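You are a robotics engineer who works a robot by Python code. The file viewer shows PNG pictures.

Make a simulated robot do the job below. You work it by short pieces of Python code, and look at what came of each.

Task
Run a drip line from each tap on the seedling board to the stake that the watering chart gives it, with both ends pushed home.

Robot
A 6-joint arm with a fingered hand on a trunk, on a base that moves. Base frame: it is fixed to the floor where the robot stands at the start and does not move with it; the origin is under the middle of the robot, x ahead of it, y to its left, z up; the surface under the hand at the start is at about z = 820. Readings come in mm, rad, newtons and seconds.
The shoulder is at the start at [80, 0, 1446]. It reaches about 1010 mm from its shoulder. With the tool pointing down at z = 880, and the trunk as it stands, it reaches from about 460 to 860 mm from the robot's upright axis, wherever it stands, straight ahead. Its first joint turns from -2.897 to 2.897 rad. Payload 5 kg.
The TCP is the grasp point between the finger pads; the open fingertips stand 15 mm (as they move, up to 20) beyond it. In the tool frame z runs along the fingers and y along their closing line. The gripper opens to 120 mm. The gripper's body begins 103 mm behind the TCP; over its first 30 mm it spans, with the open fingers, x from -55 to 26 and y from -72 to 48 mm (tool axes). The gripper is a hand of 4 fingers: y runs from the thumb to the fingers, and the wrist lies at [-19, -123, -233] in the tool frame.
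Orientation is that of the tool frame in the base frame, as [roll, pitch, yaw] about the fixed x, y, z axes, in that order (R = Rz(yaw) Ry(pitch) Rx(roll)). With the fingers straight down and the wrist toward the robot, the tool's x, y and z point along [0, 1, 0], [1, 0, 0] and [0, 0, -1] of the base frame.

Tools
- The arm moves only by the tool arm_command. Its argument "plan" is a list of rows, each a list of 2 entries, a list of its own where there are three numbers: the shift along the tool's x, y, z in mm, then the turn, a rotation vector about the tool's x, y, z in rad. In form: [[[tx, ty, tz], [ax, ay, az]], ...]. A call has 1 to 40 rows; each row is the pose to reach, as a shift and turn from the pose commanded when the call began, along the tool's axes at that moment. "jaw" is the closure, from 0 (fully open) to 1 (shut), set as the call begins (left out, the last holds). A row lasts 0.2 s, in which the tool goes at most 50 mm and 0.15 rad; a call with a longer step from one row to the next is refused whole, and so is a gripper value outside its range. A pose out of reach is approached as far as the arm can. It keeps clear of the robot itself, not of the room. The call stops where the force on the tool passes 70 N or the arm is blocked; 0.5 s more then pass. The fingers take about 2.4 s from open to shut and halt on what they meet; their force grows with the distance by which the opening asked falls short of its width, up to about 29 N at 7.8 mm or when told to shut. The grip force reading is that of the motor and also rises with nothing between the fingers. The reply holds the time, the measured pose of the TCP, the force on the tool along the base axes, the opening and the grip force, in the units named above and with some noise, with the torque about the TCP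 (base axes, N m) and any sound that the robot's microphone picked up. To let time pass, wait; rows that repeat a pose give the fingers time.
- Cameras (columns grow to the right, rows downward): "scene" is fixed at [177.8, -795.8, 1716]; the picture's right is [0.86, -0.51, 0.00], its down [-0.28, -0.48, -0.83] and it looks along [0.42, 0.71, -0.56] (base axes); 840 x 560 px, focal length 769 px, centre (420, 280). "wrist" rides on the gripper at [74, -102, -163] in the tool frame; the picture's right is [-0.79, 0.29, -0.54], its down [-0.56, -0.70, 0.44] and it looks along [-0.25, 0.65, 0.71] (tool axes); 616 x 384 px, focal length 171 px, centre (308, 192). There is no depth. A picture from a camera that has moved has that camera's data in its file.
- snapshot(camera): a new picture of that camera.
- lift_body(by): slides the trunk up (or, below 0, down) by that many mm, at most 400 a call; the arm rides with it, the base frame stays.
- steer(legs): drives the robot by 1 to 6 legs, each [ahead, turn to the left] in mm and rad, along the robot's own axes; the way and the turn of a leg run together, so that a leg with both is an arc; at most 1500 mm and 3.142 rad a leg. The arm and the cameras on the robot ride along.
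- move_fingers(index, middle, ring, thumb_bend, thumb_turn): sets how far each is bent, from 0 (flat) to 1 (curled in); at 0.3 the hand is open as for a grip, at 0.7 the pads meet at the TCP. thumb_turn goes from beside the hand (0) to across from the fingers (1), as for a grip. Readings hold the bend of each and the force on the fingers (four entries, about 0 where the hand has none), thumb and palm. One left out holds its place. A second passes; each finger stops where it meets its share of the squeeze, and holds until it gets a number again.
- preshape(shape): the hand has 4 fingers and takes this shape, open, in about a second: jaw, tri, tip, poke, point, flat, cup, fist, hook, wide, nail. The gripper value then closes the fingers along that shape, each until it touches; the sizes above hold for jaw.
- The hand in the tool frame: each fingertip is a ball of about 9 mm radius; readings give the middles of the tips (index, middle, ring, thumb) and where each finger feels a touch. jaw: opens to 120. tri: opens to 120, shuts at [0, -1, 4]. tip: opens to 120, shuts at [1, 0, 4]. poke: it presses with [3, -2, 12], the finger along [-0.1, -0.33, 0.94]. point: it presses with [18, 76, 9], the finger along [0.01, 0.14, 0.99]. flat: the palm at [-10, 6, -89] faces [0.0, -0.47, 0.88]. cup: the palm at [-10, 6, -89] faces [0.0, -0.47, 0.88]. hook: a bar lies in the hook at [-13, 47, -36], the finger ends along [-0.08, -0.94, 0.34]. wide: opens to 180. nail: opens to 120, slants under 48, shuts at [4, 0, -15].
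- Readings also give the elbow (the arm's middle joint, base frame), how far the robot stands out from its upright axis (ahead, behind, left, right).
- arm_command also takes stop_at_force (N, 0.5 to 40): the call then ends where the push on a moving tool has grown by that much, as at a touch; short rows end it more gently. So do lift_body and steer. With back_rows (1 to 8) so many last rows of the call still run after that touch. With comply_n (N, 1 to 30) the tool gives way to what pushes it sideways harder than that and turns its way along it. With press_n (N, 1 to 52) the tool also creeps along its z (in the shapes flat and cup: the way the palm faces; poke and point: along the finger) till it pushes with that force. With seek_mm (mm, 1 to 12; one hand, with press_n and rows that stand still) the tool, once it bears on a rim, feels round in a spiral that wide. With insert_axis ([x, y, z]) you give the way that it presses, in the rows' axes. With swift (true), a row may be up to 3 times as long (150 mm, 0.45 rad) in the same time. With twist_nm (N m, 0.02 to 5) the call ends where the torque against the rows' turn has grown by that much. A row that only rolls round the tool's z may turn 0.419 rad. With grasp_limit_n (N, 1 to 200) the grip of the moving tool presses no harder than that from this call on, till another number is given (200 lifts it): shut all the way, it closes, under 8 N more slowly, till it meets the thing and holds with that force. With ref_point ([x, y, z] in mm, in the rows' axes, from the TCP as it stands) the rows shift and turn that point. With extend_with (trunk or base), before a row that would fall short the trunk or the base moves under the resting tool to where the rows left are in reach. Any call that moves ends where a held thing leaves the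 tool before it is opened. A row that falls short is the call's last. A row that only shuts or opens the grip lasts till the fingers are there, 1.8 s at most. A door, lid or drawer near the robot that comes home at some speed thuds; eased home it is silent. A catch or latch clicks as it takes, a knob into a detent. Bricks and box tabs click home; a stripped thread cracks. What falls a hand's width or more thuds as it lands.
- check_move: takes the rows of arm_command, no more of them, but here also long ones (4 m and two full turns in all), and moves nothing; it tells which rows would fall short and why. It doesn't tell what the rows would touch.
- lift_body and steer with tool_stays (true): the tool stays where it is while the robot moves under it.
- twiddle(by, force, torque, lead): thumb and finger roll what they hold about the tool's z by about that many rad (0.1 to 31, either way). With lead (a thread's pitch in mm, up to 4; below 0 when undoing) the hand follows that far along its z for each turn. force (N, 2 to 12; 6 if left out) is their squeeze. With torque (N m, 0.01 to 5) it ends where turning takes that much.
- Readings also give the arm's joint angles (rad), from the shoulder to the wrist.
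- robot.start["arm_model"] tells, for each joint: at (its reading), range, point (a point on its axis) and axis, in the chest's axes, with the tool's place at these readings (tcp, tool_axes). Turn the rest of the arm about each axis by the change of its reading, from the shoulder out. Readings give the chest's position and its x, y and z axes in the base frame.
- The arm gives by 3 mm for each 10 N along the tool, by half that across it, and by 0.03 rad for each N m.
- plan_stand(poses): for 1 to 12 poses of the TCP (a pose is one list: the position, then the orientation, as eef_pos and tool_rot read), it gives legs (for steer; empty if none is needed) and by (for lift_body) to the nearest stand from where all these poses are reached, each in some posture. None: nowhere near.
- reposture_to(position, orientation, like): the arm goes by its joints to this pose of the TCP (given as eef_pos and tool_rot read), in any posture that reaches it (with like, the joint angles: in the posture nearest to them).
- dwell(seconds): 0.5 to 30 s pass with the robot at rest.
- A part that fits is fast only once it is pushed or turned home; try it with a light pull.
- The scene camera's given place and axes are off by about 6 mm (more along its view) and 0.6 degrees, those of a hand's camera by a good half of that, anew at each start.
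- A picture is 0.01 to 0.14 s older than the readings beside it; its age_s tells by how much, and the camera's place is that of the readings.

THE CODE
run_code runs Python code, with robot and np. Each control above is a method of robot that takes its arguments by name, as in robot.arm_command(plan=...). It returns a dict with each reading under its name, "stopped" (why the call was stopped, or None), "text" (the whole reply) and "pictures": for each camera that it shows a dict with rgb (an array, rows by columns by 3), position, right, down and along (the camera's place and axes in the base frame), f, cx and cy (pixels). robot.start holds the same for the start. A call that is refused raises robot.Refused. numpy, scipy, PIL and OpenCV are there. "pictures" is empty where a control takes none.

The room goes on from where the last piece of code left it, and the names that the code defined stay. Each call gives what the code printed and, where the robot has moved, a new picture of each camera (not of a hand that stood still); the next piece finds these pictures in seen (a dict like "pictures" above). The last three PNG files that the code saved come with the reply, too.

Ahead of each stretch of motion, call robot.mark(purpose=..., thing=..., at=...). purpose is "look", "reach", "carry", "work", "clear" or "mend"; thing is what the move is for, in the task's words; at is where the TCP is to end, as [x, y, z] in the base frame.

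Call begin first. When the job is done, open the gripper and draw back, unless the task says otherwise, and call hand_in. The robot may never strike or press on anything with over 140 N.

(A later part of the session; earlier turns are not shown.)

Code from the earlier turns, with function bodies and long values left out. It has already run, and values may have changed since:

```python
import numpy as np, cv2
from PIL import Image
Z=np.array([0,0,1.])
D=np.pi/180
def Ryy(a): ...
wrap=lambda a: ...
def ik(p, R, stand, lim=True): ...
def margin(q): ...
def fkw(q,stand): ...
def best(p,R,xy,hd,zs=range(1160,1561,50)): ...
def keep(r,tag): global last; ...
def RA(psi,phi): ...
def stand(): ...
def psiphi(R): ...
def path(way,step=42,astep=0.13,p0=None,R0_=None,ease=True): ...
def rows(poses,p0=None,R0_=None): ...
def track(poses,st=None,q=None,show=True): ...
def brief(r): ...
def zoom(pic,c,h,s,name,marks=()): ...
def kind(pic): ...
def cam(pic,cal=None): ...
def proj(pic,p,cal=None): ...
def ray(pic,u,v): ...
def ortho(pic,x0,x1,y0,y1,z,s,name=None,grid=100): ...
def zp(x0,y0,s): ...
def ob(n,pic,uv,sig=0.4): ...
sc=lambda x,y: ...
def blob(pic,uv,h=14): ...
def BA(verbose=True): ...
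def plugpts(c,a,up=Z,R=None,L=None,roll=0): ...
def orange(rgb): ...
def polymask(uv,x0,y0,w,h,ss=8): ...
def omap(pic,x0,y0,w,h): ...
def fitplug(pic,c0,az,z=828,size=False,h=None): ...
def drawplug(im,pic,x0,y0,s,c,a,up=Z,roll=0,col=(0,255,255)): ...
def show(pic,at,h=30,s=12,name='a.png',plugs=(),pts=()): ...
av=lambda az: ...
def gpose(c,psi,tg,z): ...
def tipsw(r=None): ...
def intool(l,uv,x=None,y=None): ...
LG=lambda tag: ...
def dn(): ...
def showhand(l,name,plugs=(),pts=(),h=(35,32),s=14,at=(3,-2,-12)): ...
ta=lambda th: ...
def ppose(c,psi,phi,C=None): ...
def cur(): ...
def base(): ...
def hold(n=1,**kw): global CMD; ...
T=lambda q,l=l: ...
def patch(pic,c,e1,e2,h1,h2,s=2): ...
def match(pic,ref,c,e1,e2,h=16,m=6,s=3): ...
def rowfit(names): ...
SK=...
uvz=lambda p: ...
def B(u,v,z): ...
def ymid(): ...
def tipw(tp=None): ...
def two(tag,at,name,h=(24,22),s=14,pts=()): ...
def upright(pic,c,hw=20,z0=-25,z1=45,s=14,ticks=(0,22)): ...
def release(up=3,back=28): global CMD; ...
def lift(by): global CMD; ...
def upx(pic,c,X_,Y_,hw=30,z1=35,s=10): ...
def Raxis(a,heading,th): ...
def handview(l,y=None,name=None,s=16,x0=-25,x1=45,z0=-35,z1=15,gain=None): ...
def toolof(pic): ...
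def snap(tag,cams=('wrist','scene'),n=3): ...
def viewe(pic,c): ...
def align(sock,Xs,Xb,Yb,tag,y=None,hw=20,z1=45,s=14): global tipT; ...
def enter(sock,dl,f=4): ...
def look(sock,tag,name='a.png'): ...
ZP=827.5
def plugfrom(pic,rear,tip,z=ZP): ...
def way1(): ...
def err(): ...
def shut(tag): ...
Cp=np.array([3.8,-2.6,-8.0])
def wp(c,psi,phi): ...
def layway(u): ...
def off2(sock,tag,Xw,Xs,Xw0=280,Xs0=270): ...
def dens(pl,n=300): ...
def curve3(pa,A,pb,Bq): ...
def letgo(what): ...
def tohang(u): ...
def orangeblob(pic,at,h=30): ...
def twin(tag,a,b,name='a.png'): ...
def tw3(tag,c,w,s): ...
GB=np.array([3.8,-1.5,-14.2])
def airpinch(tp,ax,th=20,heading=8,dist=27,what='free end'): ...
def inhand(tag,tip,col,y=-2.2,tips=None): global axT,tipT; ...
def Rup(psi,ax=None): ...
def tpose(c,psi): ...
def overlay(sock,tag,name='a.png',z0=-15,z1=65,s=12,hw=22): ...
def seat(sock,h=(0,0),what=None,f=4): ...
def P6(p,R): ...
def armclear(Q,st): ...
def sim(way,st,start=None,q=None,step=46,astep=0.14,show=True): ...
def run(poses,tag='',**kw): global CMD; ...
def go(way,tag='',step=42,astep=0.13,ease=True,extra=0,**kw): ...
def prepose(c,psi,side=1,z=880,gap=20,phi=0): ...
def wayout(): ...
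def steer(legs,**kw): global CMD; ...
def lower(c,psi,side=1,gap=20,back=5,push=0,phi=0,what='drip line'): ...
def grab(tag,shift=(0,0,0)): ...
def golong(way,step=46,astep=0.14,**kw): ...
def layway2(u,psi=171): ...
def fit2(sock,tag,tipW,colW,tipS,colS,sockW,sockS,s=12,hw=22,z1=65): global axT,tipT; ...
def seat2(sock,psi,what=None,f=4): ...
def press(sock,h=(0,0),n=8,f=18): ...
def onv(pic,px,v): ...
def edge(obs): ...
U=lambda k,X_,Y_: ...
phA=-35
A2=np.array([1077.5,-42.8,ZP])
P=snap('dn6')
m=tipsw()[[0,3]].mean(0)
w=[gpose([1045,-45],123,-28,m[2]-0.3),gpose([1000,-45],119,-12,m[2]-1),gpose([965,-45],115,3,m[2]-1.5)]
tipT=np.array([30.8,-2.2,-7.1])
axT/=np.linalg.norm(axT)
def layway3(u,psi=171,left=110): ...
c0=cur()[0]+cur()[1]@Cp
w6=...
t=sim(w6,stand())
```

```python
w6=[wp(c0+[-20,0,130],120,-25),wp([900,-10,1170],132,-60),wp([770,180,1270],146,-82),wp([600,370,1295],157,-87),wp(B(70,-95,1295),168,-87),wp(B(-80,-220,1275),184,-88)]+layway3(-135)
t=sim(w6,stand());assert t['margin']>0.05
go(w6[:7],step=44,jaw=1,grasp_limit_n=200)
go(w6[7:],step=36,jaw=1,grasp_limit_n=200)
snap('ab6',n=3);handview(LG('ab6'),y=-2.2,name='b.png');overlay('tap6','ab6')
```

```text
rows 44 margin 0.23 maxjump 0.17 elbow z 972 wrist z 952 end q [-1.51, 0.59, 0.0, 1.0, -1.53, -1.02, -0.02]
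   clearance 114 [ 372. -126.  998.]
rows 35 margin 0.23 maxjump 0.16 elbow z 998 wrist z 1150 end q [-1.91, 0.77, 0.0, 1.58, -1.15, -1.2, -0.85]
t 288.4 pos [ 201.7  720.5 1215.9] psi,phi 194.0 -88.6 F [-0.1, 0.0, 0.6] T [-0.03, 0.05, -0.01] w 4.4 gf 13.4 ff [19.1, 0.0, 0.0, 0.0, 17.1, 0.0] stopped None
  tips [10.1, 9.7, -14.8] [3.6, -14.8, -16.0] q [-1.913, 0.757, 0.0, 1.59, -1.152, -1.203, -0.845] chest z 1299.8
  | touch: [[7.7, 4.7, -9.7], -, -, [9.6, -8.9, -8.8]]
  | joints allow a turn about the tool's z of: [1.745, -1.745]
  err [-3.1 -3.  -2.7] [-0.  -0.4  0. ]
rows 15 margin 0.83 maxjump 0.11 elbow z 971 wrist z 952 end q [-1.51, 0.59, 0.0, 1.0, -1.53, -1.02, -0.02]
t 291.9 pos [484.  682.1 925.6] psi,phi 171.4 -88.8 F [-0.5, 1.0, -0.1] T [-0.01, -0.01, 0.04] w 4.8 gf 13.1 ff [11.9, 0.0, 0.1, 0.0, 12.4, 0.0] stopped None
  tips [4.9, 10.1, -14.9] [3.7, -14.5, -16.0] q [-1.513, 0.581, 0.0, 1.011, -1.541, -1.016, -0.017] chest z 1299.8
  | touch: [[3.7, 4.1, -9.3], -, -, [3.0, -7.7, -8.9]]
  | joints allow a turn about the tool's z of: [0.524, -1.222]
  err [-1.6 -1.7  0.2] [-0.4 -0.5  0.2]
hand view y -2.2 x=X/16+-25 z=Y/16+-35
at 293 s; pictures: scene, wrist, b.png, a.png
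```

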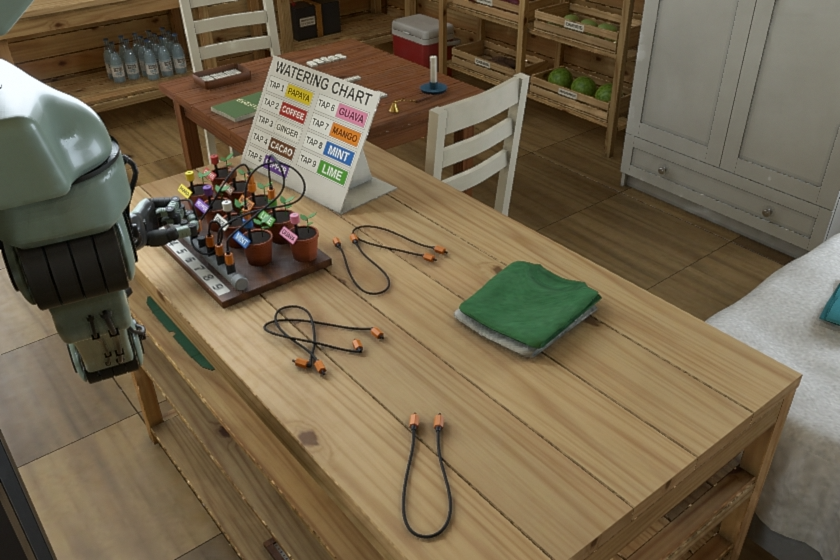

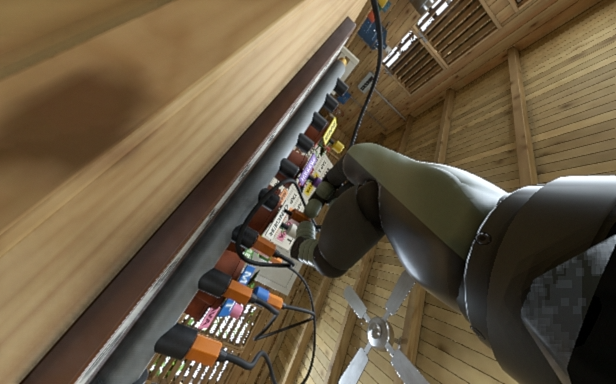

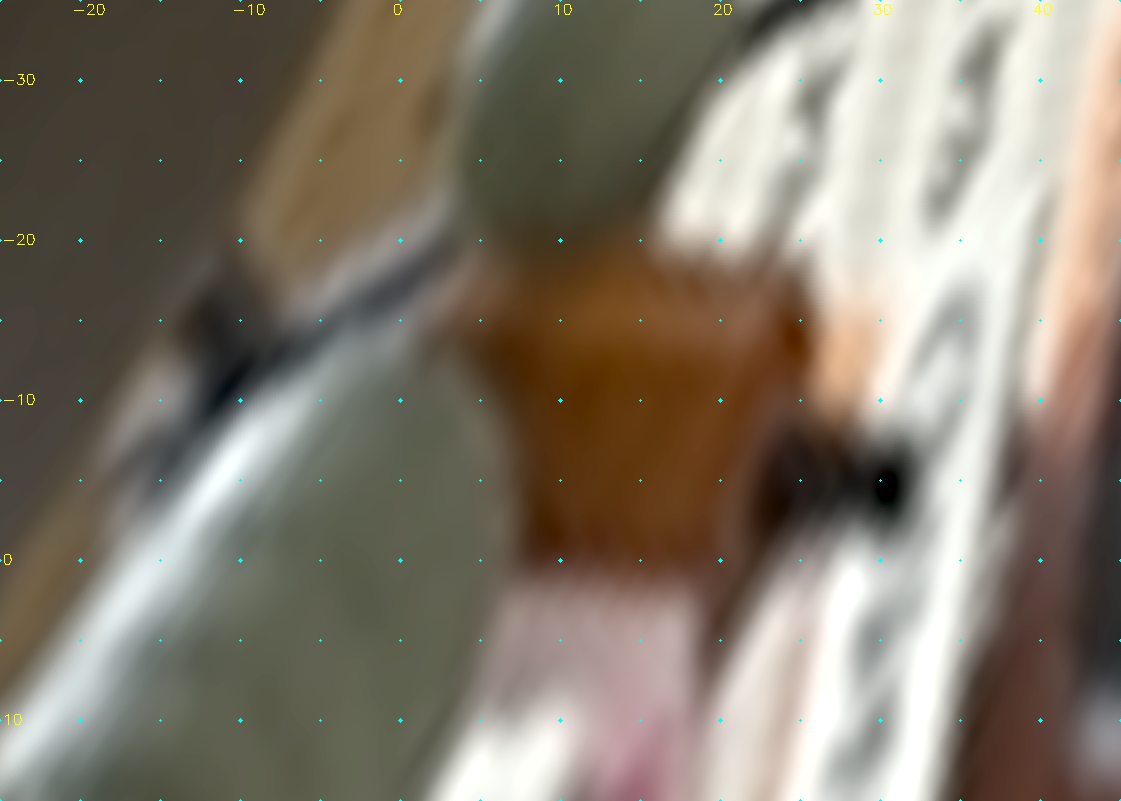

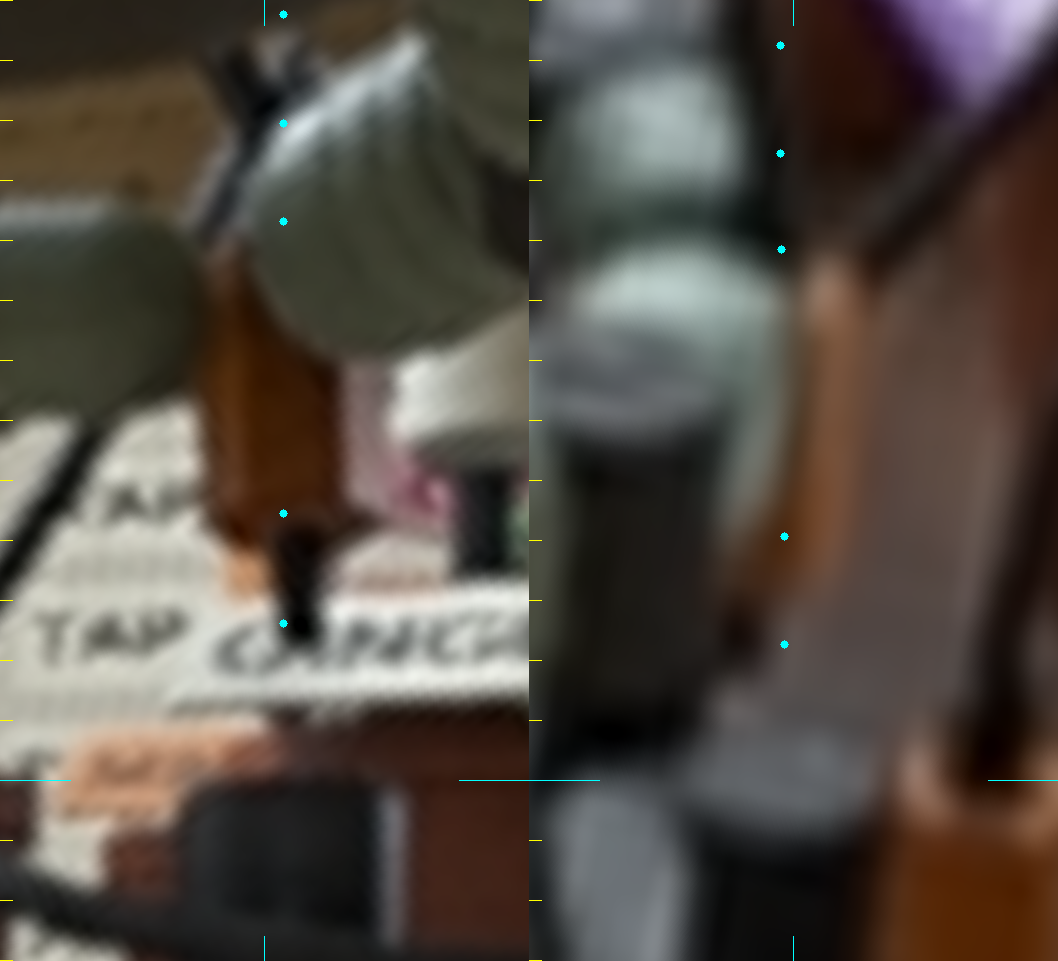

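```python
fit2('tap6','ab6',(298,640),(289,150),757,778,285,783)
d=seat2('tap6',171,'drip line into tap 6')
snap('in6',n=3);overlay('tap6','in6')
```

```text
tip off [-2.7 -2.5 11.7] lean 4.0 tipT [31.8 -2.6 -8.6] pitch -1.4 side -3.2
rows 8 margin 0.81 maxjump 0.07 elbow z 984 wrist z 912 end q [-1.51, 0.61, 0.0, 0.84, -1.7, -1.04, 0.2]
t 294.9 pos [482.9 681.  911.3] psi,phi 171.0 -91.7 F [-1.0, 0.6, -3.9] T [-0.02, -0.01, 0.0] w 4.6 gf 22.6 ff [23.8, 0.0, 0.0, 0.0, 21.6, 0.0] stopped stopped in row 7: the force on the tool changed by as much as was asked; the commanded pose now lies on the row's line, as far along as the tool got
  tips [6.0, 9.7, -14.6] [4.4, -14.6, -15.8] q [-1.513, 0.6, 0.0, 0.883, -1.689, -1.033, 0.161] chest z 1299.6
  | touch: [[4.0, 4.5, -8.3], -, -, [3.2, -7.9, -7.8]]
  | joints allow a turn about the tool's z of: [0.349, -1.222]
  | stopped in row 7: the force on the tool changed by as much as was asked; the commanded pose now lies on the row's line, as far along as the tool got
tip rel [-2.1 -1.6 -1.7] axis [0.0, -0.0, -1.0]
at 296 s; pictures: scene, wrist, a.png
```

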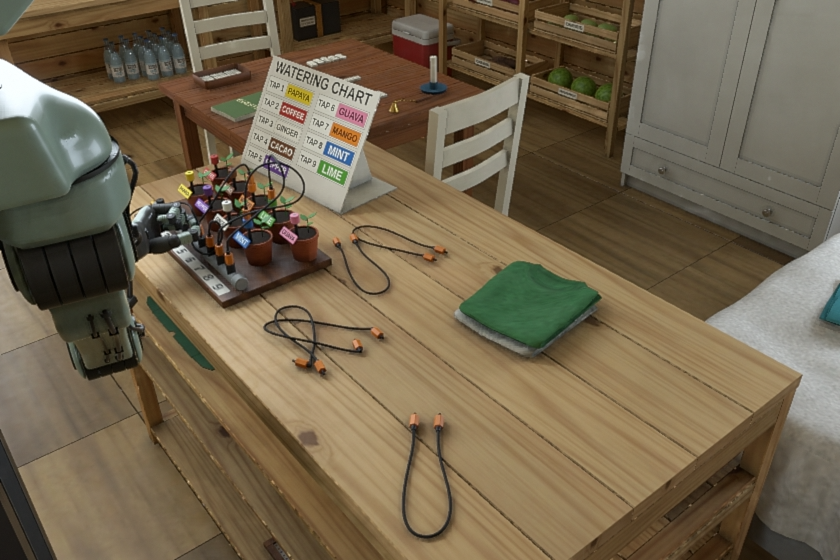

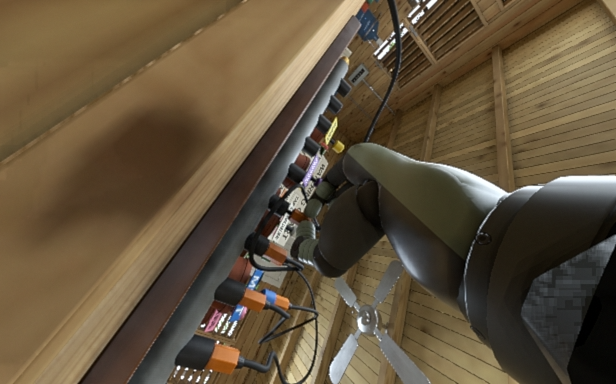

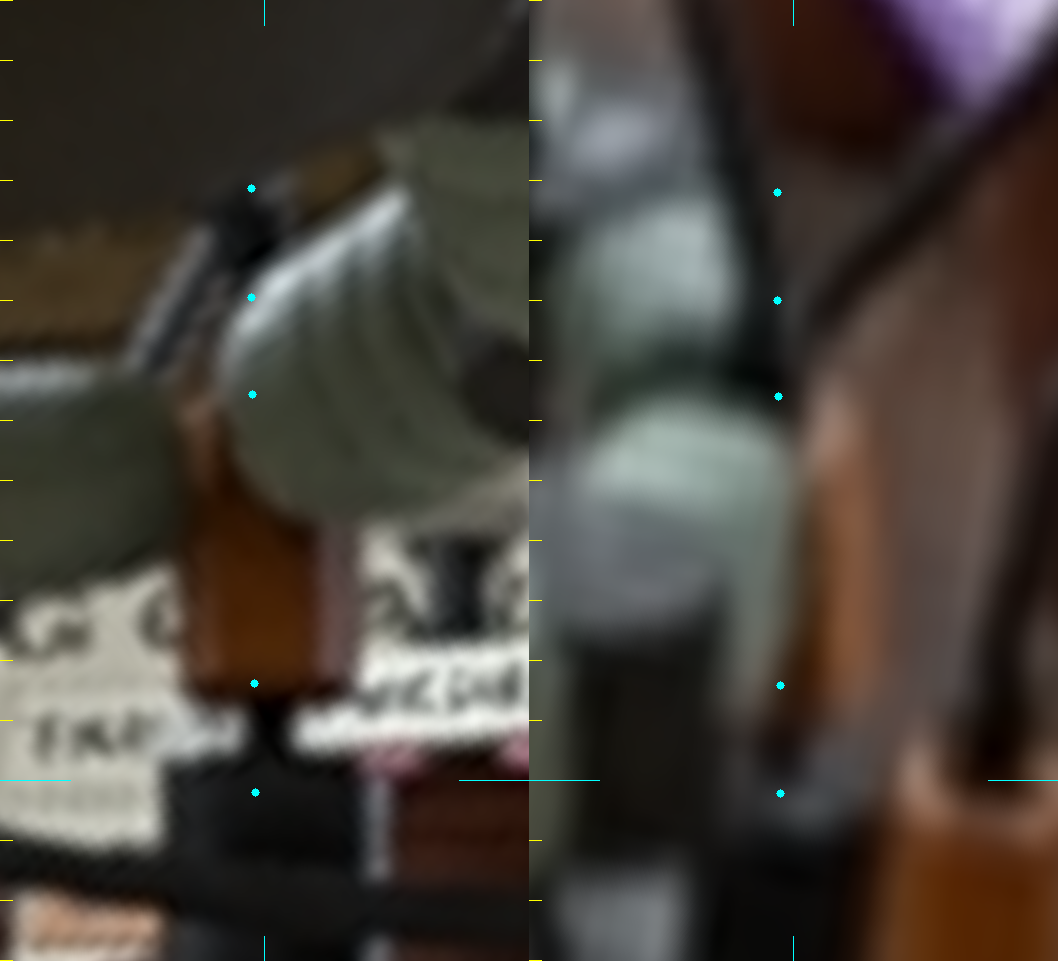

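```python
ok=press('tap6',(0,0))
look('tap6','in6b')
```

```text
rows 8 margin 0.85 maxjump 0.00 elbow z 986 wrist z 918 end q [-1.51, 0.6, 0.0, 0.88, -1.69, -1.04, 0.16]
t 297.4 pos [484.1 682.1 904.3] psi,phi 171.1 -91.9 F [0.0, -0.7, 15.5] T [-0.04, 0.14, 0.06] w 3.8 gf 28.6 ff [25.6, 0.0, 0.0, 0.0, 24.8, 0.0] stopped None
  tips [4.5, 11.4, -13.9] [2.2, -14.1, -16.4] q [-1.513, 0.62, 0.0, 0.817, -1.724, -1.04, 0.225] chest z 1299.6
  | mean force: [-0.96, 0.17, 10.11]
  | touch: [[2.0, 5.0, -8.0], -, -, [3.1, -7.2, -7.8]]
  | joints allow a turn about the tool's z of: [0.349, -1.222]
  | heard: snap
tip rel [-0.7 -0.2 -8.7] SNAP
at 297 s; pictures: scene, wrist, a.png
```

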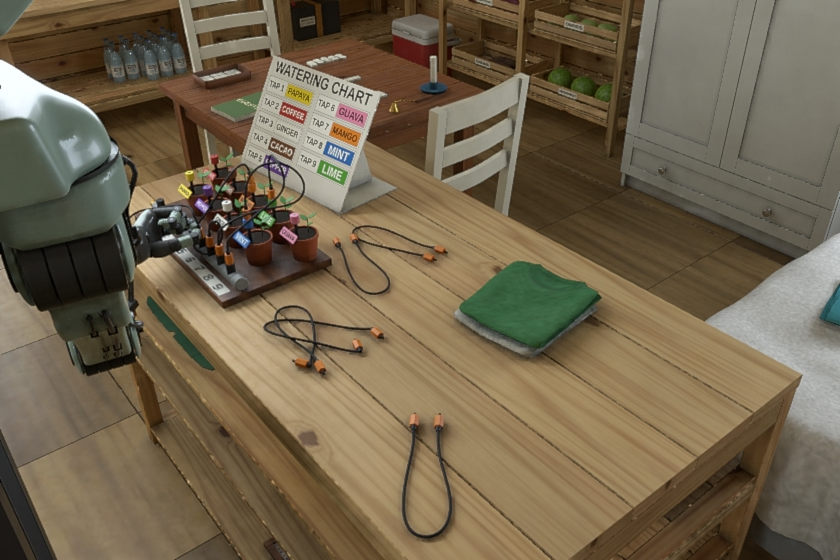

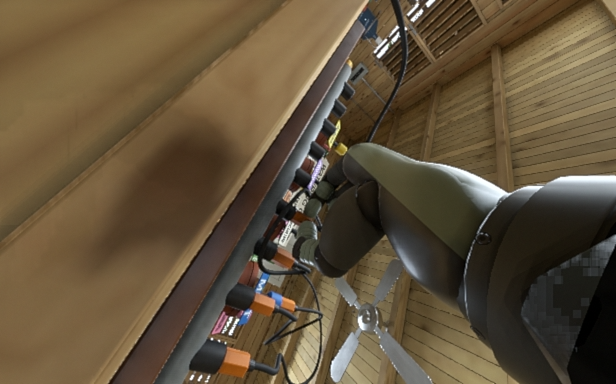

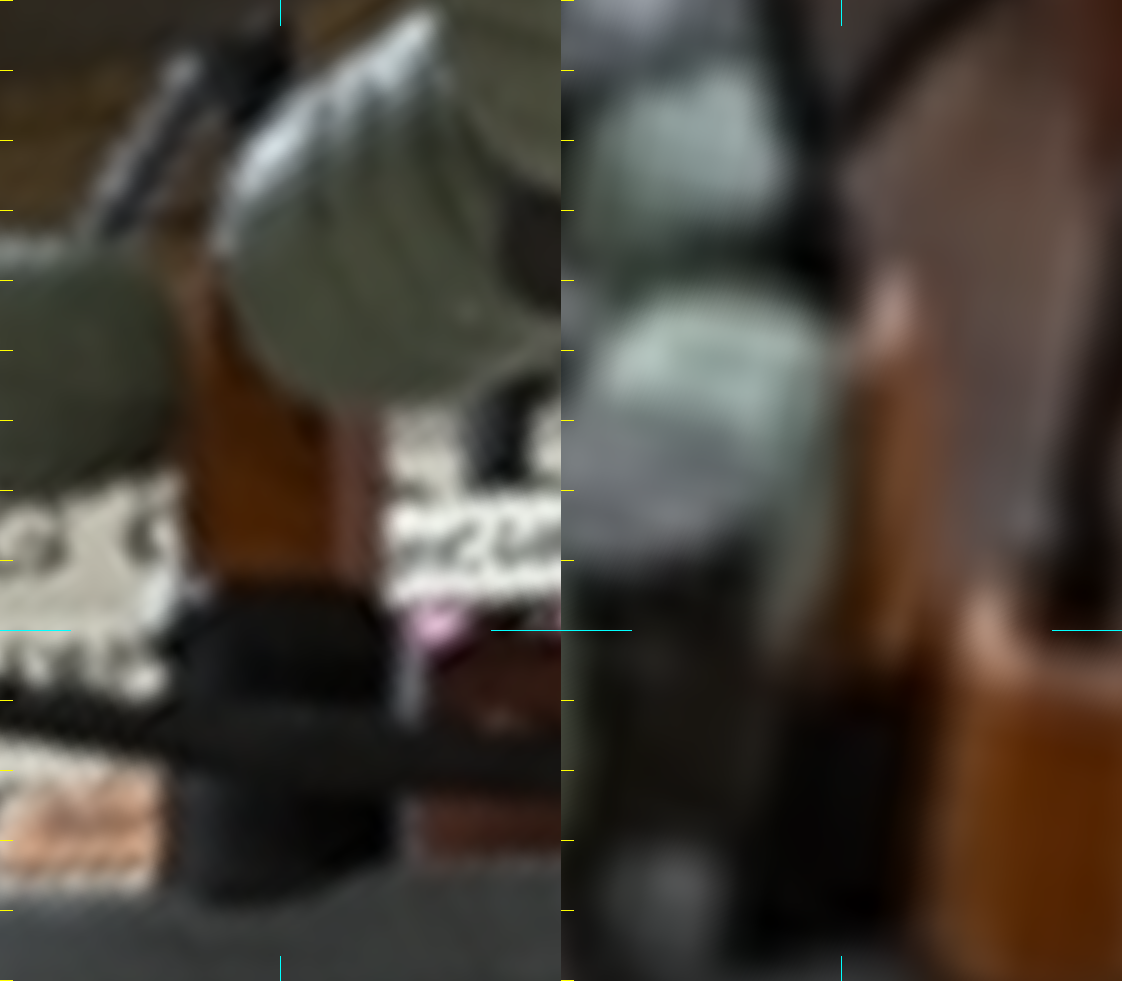

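```python
letgo('drip line in tap 6')
p0,Rc=cur()
w=[(p0-Rc[:,2]*30+3*Z,Rc),ppose(B(-128,-120,915),176,-86),ppose(B(-135,-225,890),183,-76),ppose(B(-200,-250,835),188,-64)]
t=sim(w,stand())
robot.mark(purpose='reach',thing='free end of the drip line from tap 6',at=[float(v) for v in B(-250,-160,705)])
go(w,step=40)
snap('hg6a',cams=('wrist',),n=1);Image.fromarray(LG('hg6a')['pics']['wrist']['rgb']).resize((1232,768),Image.BICUBIC).save('a.png')
```

```text
t 298.2 pos [484.4 681.4 903.8] psi,phi 171.1 -91.6 F [0.5, 1.8, 2.5] T [0.01, 0.03, 0.01] w 3.8 gf 29.1 ff [26.6, 0.1, 0.1, 0.1, 24.3, 0.1] stopped None
  tips [4.5, 11.4, -13.9] [4.0, -13.8, -15.5] q [-1.513, 0.609, 0.0, 0.846, -1.71, -1.037, 0.204] chest z 1299.4
  | mean force: [-0.69, 0.35, 7.79]
  | touch: [[3.6, 4.6, -7.3], -, -, [2.4, -7.9, -8.7]]
  | joints allow a turn about the tool's z of: [0.349, -1.222]
t 300.0 pos [484.6 681.4 903.3] psi,phi 171.0 -91.8 F [0.9, 0.0, -0.1] T [0.0, 0.01, 0.02] w 27.2 gf 0.0 ff [0.0, 0.0, 0.1, 0.1, 0.0, 0.0] stopped None
  tips [4.5, 22.4, -14.9] [1.9, -24.2, -16.8] q [-1.513, 0.609, 0.0, 0.84, -1.716, -1.037, 0.209] chest z 1299.6
  | mean force: [-0.13, 0.78, 0.81]
  | joints allow a turn about the tool's z of: [0.349, -1.222]
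rows 9 margin 0.79 maxjump 0.21 elbow z 944 wrist z 909 end q [-1.83, 0.55, 0.0, 1.08, -1.12, -1.06, -0.0]
   clearance 117 [ -90. -274.  909.]
rows 10 margin 0.79 maxjump 0.20 elbow z 943 wrist z 909 end q [-1.83, 0.55, 0.0, 1.08, -1.12, -1.06, -0.0]
t 302.4 pos [228.8 715.6 836.1] psi,phi 187.9 -64.1 F [-0.5, -0.6, 0.5] T [-0.03, 0.0, -0.02] w 27.2 gf 0.0 ff [0.0, 0.0, 0.0, 0.1, 0.0, 0.0] stopped None
  tips [4.5, 22.4, -14.9] [1.9, -24.2, -16.8] q [-1.836, 0.553, 0.0, 1.077, -1.119, -1.07, -0.005] chest z 1299.6
  | joints allow a turn about the tool's z of: [0.698, -1.396]
  err [-0.3 -0.7  1.2] [ 0.3 -0.1 -0.3]
at 302 s; pictures: scene, wrist, a.png
```

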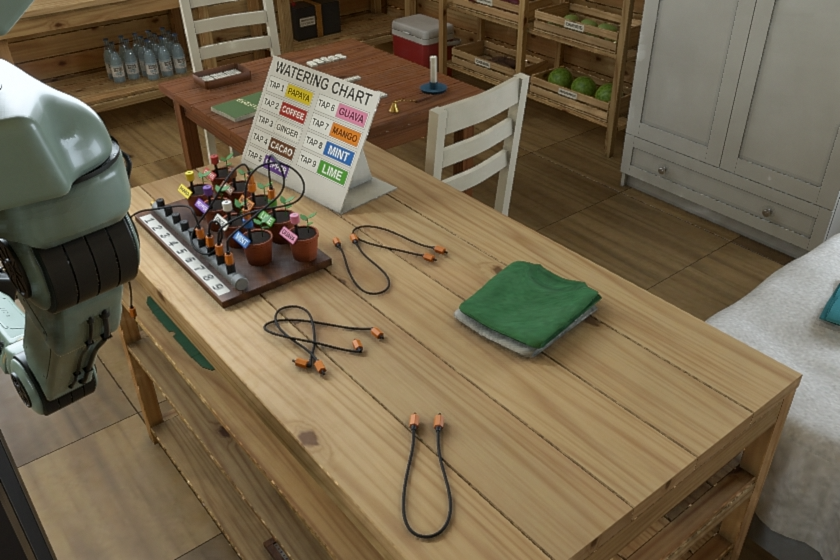

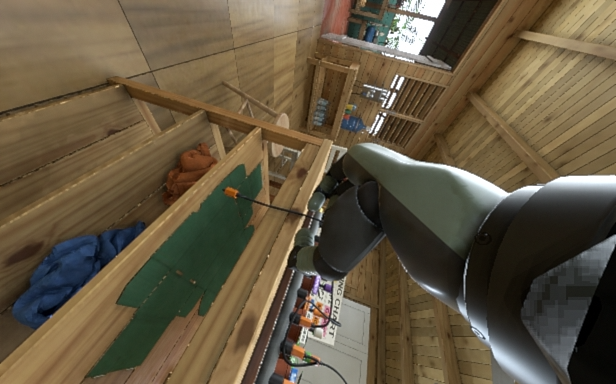

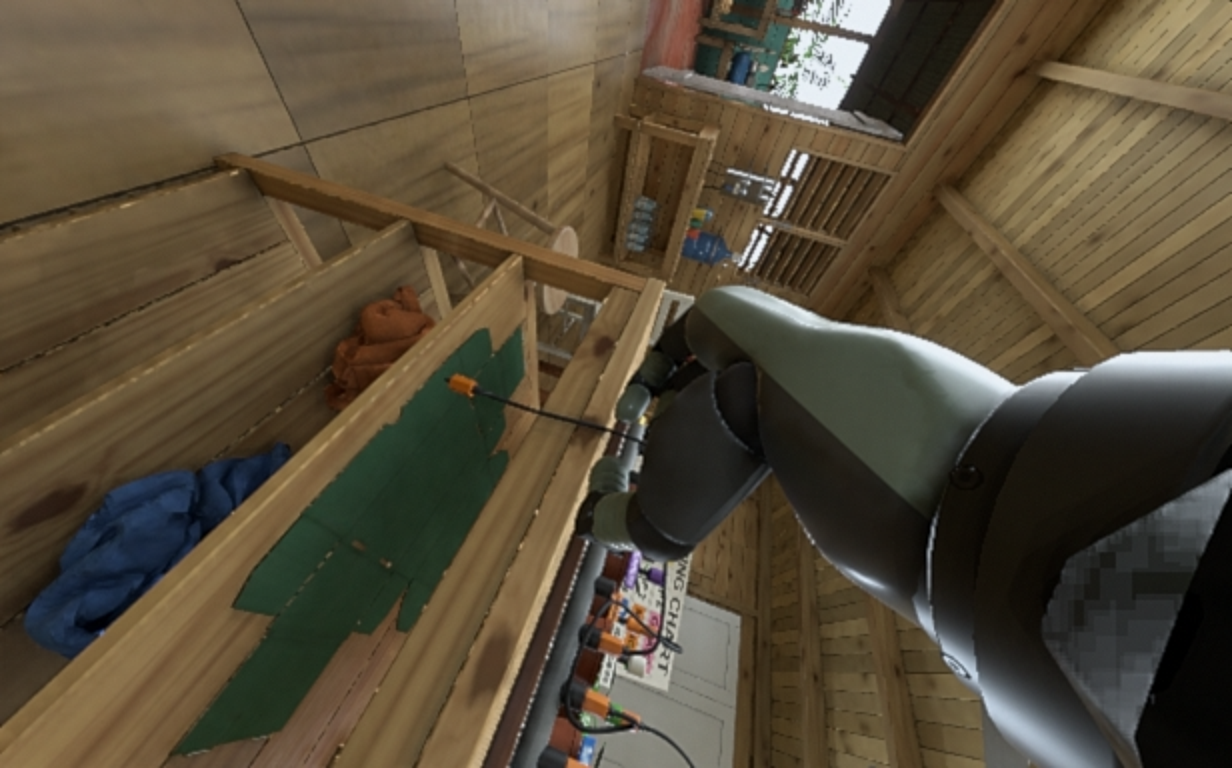

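```python
snap('hg6',n=3)
c6=twin('hg6',(230.8,192.6),(132.6,311.3))
```

```text
centre [-268.7 -146.6  674.5] [array([ 0.5, -0. ]), array([0.1, 0.4])]
at 302 s; pictures: a.png
```

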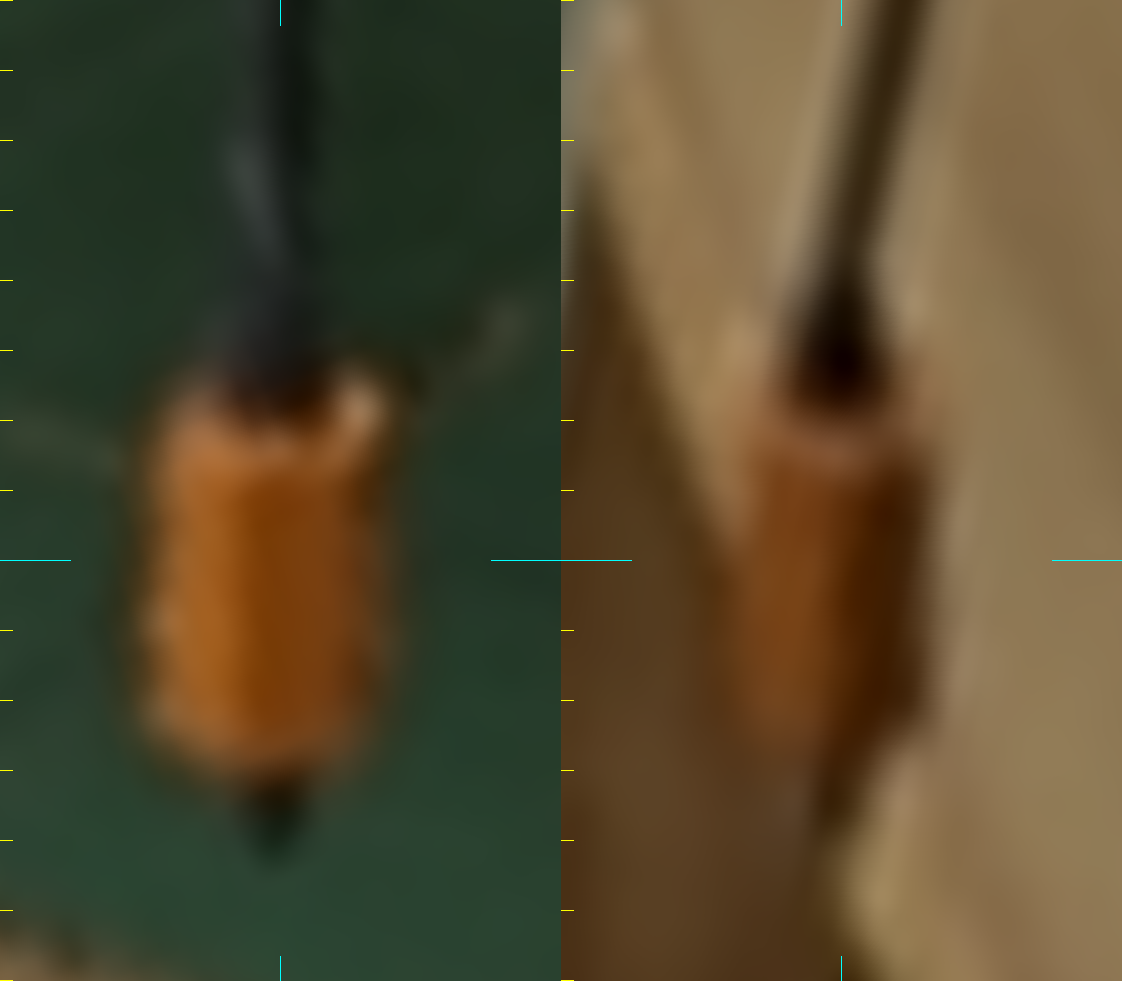

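```python
tp=tw3('hg6',c6,(270,860),(826,855));cl=tw3('hg6',c6,(278,290),(845,280))
ax=(tp-cl)/np.linalg.norm(tp-cl);print(ax,np.linalg.norm(tp-cl),np.arccos(-ax[2])/D)
R=Raxis(ax,8,19);p=tp-26*ax-R@GB
st0=stand()
for cz in(1220,1180,1150,1120):
    print(cz,[np.round(q,2).tolist() for q in ik(p,R,(st0[0],st0[1],st0[2],cz)) if q[5]<0])
sv=(tipT.copy(),axT.copy())
tipT=np.array([28,-5.6,-6.5]);axT=np.array([0.945,-0.145,0.293]);axT/=np.linalg.norm(axT)
def wguava(psi=262):
    return [tpose(B(-215,-130,1020),188),tpose(B(-140,-20,1115),200),tpose(B(-30,90,1135),222),tpose(B(65,150,1095),248),tpose(B(85,160,1010),psi-2),tpose(B(55,156,962),psi),tpose(SK['guava']+13*Z,psi)]
q0=[q for q in ik(*tpose(B(-262,-195,880),188),(st0[0],st0[1],st0[2],1280)) if q[5]<0][0]
for cz in(1240,1280,1320):
    t=sim(wguava(),(st0[0],st0[1],st0[2],cz),tpose(B(-262,-195,880),188),q0)
    if t and cz==1280: print(np.round(t['Q'],2))
```

```text
[-268.9 -147.6  653.4] [array([-0.1, -0. ]), array([0., 0.])]
[-269.3 -146.2  693.7] [array([ 0.1, -0. ]), array([0. , 0.1])]
[-0. -0. -1.] 40.307254449672904 2.1356932911225974
1220 []
1180 []
1150 [[-1.67, 0.9, 0.0, 0.35, -1.47, -0.81, 0.39]]
1120 [[-1.67, 0.81, 0.0, 0.63, -1.3, -0.84, 0.14]]
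rows 19 margin 0.30 maxjump 0.30 elbow z 957 wrist z 1222 end q [-0.55, 0.79, 0.0, 1.11, 1.43, -1.61, -2.52]
   clearance 73 [415. -88. 957.]
rows 19 margin 0.31 maxjump 0.31 elbow z 975 wrist z 1233 end q [-0.55, 0.77, 0.0, 1.03, 1.43, -1.6, -2.62]
   clearance 90 [ 422. -110.  975.]
[[-1.7  0.7  0.   1.  -1.3 -1.   0. ]
 [-1.7  0.7  0.   1.2 -1.2 -1.  -0.2]
 [-1.7  0.6  0.   1.3 -1.1 -1.  -0.3]
 [-1.6  0.6  0.   1.5 -1.  -1.  -0.5]
 [-1.6  0.6  0.   1.6 -0.9 -1.1 -0.6]
 [-1.5  0.6  0.   1.7 -0.7 -1.1 -0.8]
 [-1.4  0.6  0.   1.8 -0.5 -1.1 -1. ]
 [-1.3  0.6  0.   1.9 -0.2 -1.1 -1.1]
 [-1.1  0.6  0.   2.   0.  -1.1 -1.3]
 [-1.   0.6  0.   2.   0.3 -1.2 -1.4]
 [-0.8  0.6  0.   2.   0.6 -1.2 -1.6]
 [-0.7  0.6  0.   1.9  0.9 -1.3 -1.8]
 [-0.6  0.7  0.   1.8  1.1 -1.4 -1.9]
 [-0.5  0.7  0.   1.6  1.3 -1.5 -2.1]
 [-0.5  0.7  0.   1.5  1.4 -1.6 -2.2]
 [-0.4  0.7  0.   1.3  1.5 -1.7 -2.4]
 [-0.5  0.7  0.   1.2  1.5 -1.7 -2.5]
 [-0.5  0.7  0.   1.1  1.4 -1.6 -2.6]
 [-0.6  0.8  0.   1.   1.4 -1.6 -2.6]]
rows 19 margin 0.27 maxjump 0.31 elbow z 996 wrist z 1243 end q [-0.55, 0.76, 0.0, 0.92, 1.42, -1.58, -2.73]
   clearance 111 [ 467. -123.  996.]
at 302 s; pictures: none, as the robot has not moved
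```

```python
robot.mark(purpose='reach',thing='free end of the drip line from tap 6',at=[float(v) for v in p])
lift(-150)
airpinch(tp,ax,th=19,heading=20,dist=25.5,what='free end of the drip line from tap 6')
snap('hg6b',cams=('wrist',));handview(LG('hg6b'),y=-1.5,name='a.png')
Image.fromarray(upright(LG('hg6b')['pics']['wrist'],c6,hw=25,z0=-30,z1=40,ticks=(0,))).save('b.png')
```

```text
t 304.7 pos [227.3 717.2 686.9] psi,phi 188.1 -64.0 F [0.5, 0.5, 0.3] T [0.01, 0.0, 0.01] w 27.2 gf 0.0 ff [0.0, 0.1, 0.1, 0.0, 0.1, 0.1] stopped None
  tips [4.5, 22.4, -14.9] [1.9, -24.2, -16.8] q [-1.834, 0.55, 0.0, 1.087, -1.114, -1.066, -0.01] chest z 1149.8
psi,phi (np.float64(200.00248991542745), np.float64(-68.8653642753329)) [-272.9 -131.6  675.9]
rows 8 margin 0.77 maxjump 0.09 elbow z 836 wrist z 1029 end q [-1.62, 0.66, 0.0, 0.81, -1.2, -0.61, -0.02]
Traceback (most recent call last):
  File "code139", line 3, in <module>
    airpinch(tp,ax,th=19,heading=20,dist=25.5,what='free end of the drip line from tap 6')
    ~~~~~~~~^^^^^^^^^^^^^^^^^^^^^^^^^^^^^^^^^^^^^^^^^^^^^^^^^^^^^^^^^^^^^^^^^^^^^^^^^^^^^^
  File "code93", line 8, in airpinch
    go([(p-R[:,2]*32,R),(p-R[:,2]*14,R),(p,R)],step=22)
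    ~~^^^^^^^^^^^^^^^^^^^^^^^^^^^^^^^^^^^^^^^^^^^^^^^^^
  File "code102", line 26, in go
    return run(poses,tag,**kw)
  File "code102", line 19, in run
    assert t and t['margin']>0.0 and armclear(t['Q'],stand())[0]>15,'path not ok'
           ^^^^^^^^^^^^^^^^^^^^^^^^^^^^^^^^^^^^^^^^^^^^^^^^^^^^^^^^
AssertionError: path not ok
at 305 s; pictures: scene, wrist
```

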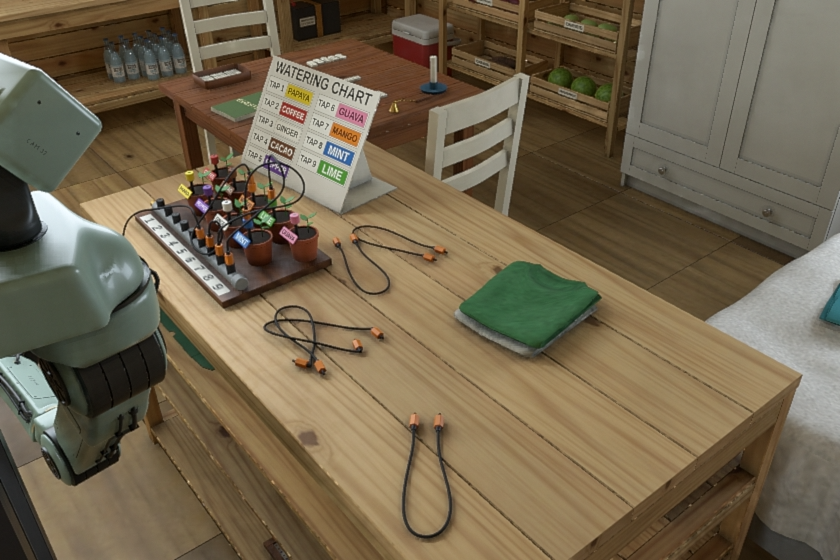

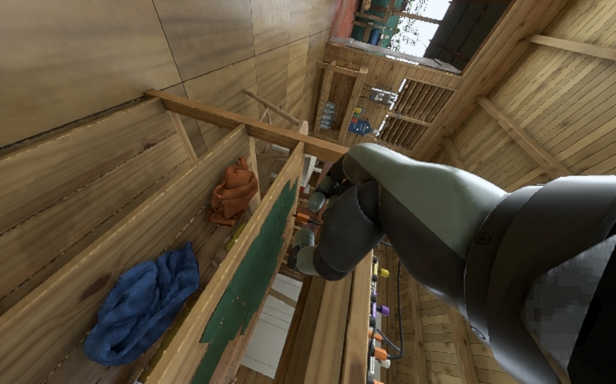

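```python
q0=np.array(robot.start['arm_model']['at'],float)
print(fkw(np.array(last['joint angles']),stand())[0],cur()[0])
```

```text
[229.3 716.7 686.7] [227.3 717.2 686.9]
at 305 s; pictures: none, as the robot has not moved
```

```python
airpinch(tp,ax,th=19,heading=20,dist=25.5,what='free end of the drip line from tap 6')
snap('hg6b',cams=('wrist',));handview(LG('hg6b'),y=-1.5,name='a.png')
Image.fromarray(upright(LG('hg6b')['pics']['wrist'],c6,hw=25,z0=-30,z1=40,ticks=(0,))).save('b.png')
for cz in(1260,1300):
    qs=[q for q in ik(*tpose(B(-262,-195,850),192),(st0[0],st0[1],st0[2],cz)) if q[5]<0][0]
    t=sim(wguava(),(st0[0],st0[1],st0[2],cz),tpose(B(-262,-195,850),192),qs)
```

```text
psi,phi (np.float64(200.00248991542745), np.float64(-68.8653642753329)) [-272.9 -131.6  675.9]
rows 8 margin 0.77 maxjump 0.09 elbow z 823 wrist z 778 end q [-1.62, 0.66, 0.0, 0.81, -1.2, -0.61, -0.02]
t 306.7 pos [327.7 801.8 677. ] psi,phi 200.3 -68.7 F [0.6, 0.2, -0.2] T [0.02, -0.02, 0.03] w 27.2 gf 0.1 ff [0.0, 0.0, 0.0, 0.1, 0.0, 0.0] stopped None
  tips [4.5, 22.4, -14.9] [1.9, -24.2, -16.8] q [-1.614, 0.661, 0.0, 0.812, -1.185, -0.602, -0.04] chest z 1149.8
  | joints allow a turn about the tool's z of: [0.0, -0.873]
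  err [-0.2  0.6  1.1] [-0.2  0.2 -0.3]
pinch point off (tool) [ 0.1  0.4 -1.1]
hand view y -1.5 x=X/16+-25 z=Y/16+-35
rows 20 margin 0.31 maxjump 0.30 elbow z 951 wrist z 968 end q [-0.55, 0.78, 0.0, 1.07, 1.43, -1.61, -2.57]
   clearance 76 [ 333. -153.  958.]
rows 20 margin 0.32 maxjump 0.30 elbow z 972 wrist z 968 end q [-0.55, 0.76, 0.0, 0.98, 1.43, -1.59, -2.67]
   clearance 99 [ 348. -172.  978.]
at 307 s; pictures: scene, wrist, a.png, b.png
```

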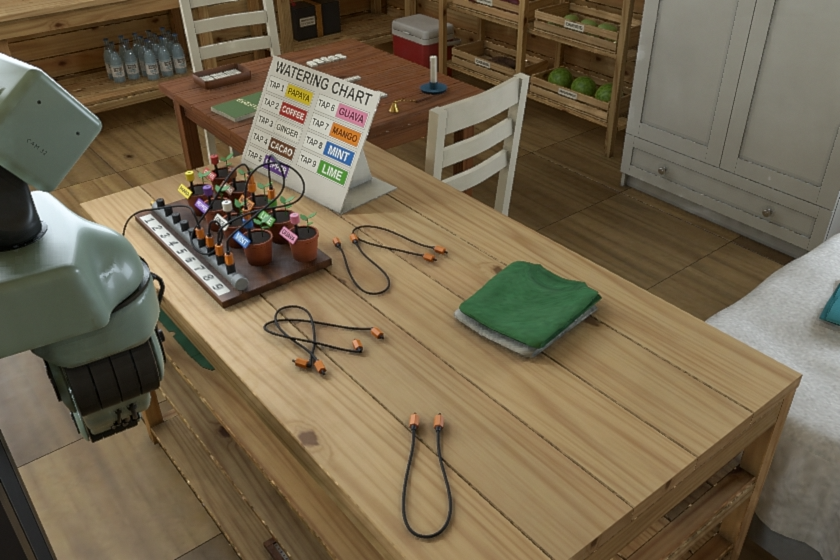

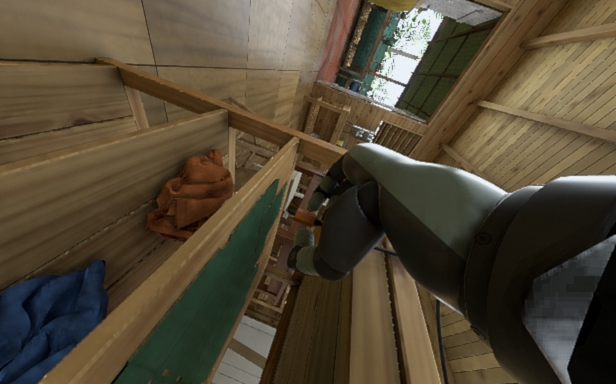

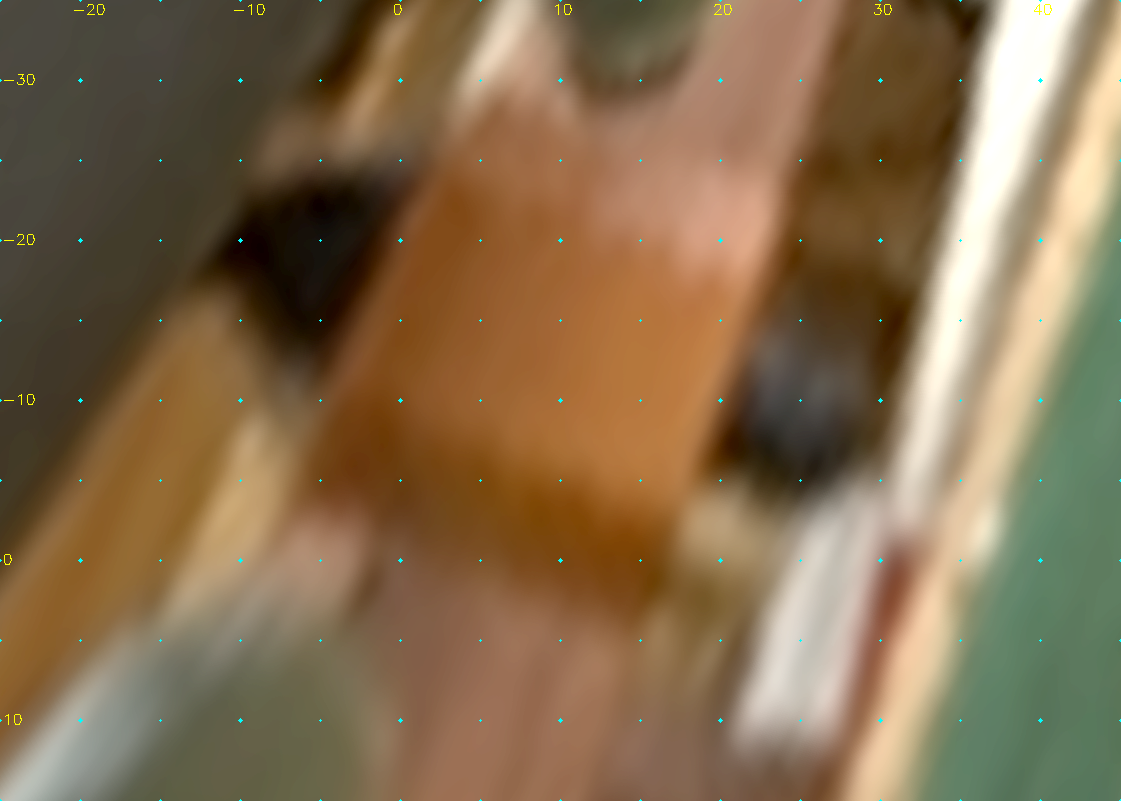

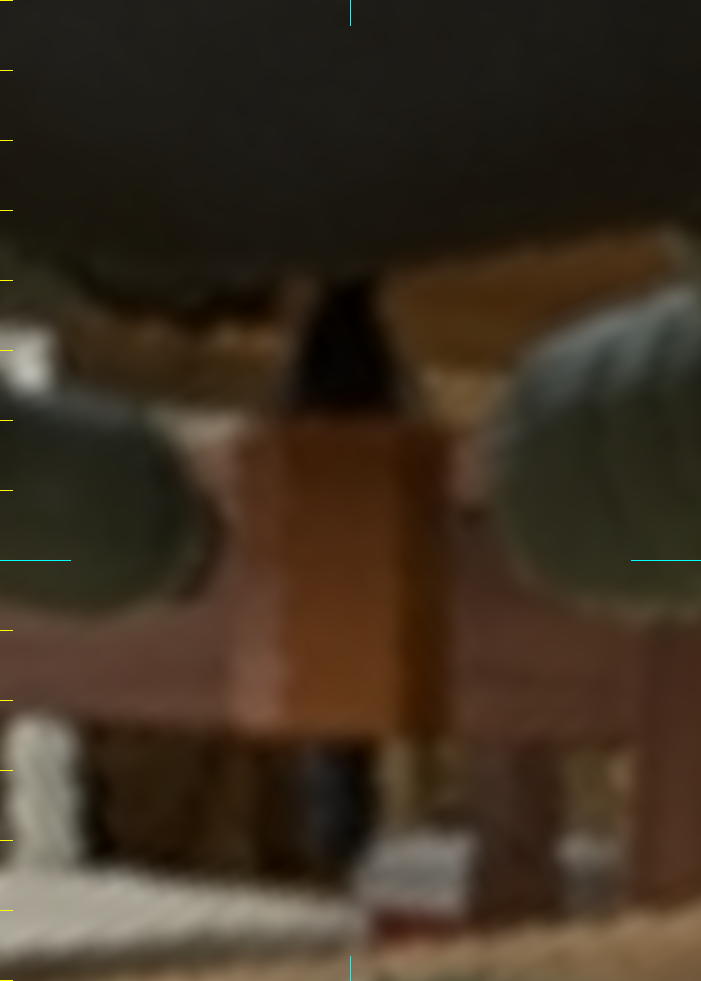

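```python
def airclose(tag,shift=None):
    if shift is None: hold(1,jaw=1,grasp_limit_n=6)
    else:
        p0,Rc=base();run([(p0+shift,Rc)]*2,jaw=1,grasp_limit_n=6)
    if min(last['finger forces'][0],last['finger forces'][4])<2: hold(1,jaw=1,grasp_limit_n=6)
    hold(2,jaw=1,grasp_limit_n=200)
    snap(tag,cams=('wrist',));handview(LG(tag),y=-2.2,name='a.png')
airclose('hg6c')
```

```text
t 308.2 pos [327.6 801.6 676.7] psi,phi 200.3 -68.7 F [-0.1, -0.8, 0.3] T [0.01, 0.01, 0.05] w 11.1 gf 5.7 ff [4.1, 0.0, 0.0, 0.1, 3.9, 0.1] stopped None
  tips [6.4, 11.9, -14.5] [3.2, -18.8, -16.7] q [-1.614, 0.66, 0.0, 0.812, -1.183, -0.602, -0.042] chest z 1149.8
  | mean force: [-0.03, -0.04, 0.06]
  | touch: [[5.8, 5.0, -16.4], -, -, [2.9, -10.1, -15.7]]
  | joints allow a turn about the tool's z of: [0.0, -0.873]
t 309.1 pos [327.6 801.6 676.7] psi,phi 200.3 -68.7 F [0.2, 0.1, 0.5] T [0.02, 0.0, -0.04] w 7.0 gf 28.5 ff [25.5, 0.1, 0.0, 0.1, 25.5, 0.0] stopped None
  tips [4.5, 10.0, -15.8] [2.0, -16.7, -16.7] q [-1.614, 0.66, 0.0, 0.812, -1.185, -0.602, -0.042] chest z 1149.8
  | mean force: [0.01, 0.12, -0.14]
  | touch: [[5.1, 3.6, -16.9], -, -, [1.3, -10.5, -15.4]]
  | joints allow a turn about the tool's z of: [0.0, -0.873]
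hand view y -2.2 x=X/16+-25 z=Y/16+-35
at 309 s; pictures: scene, wrist, a.png
```

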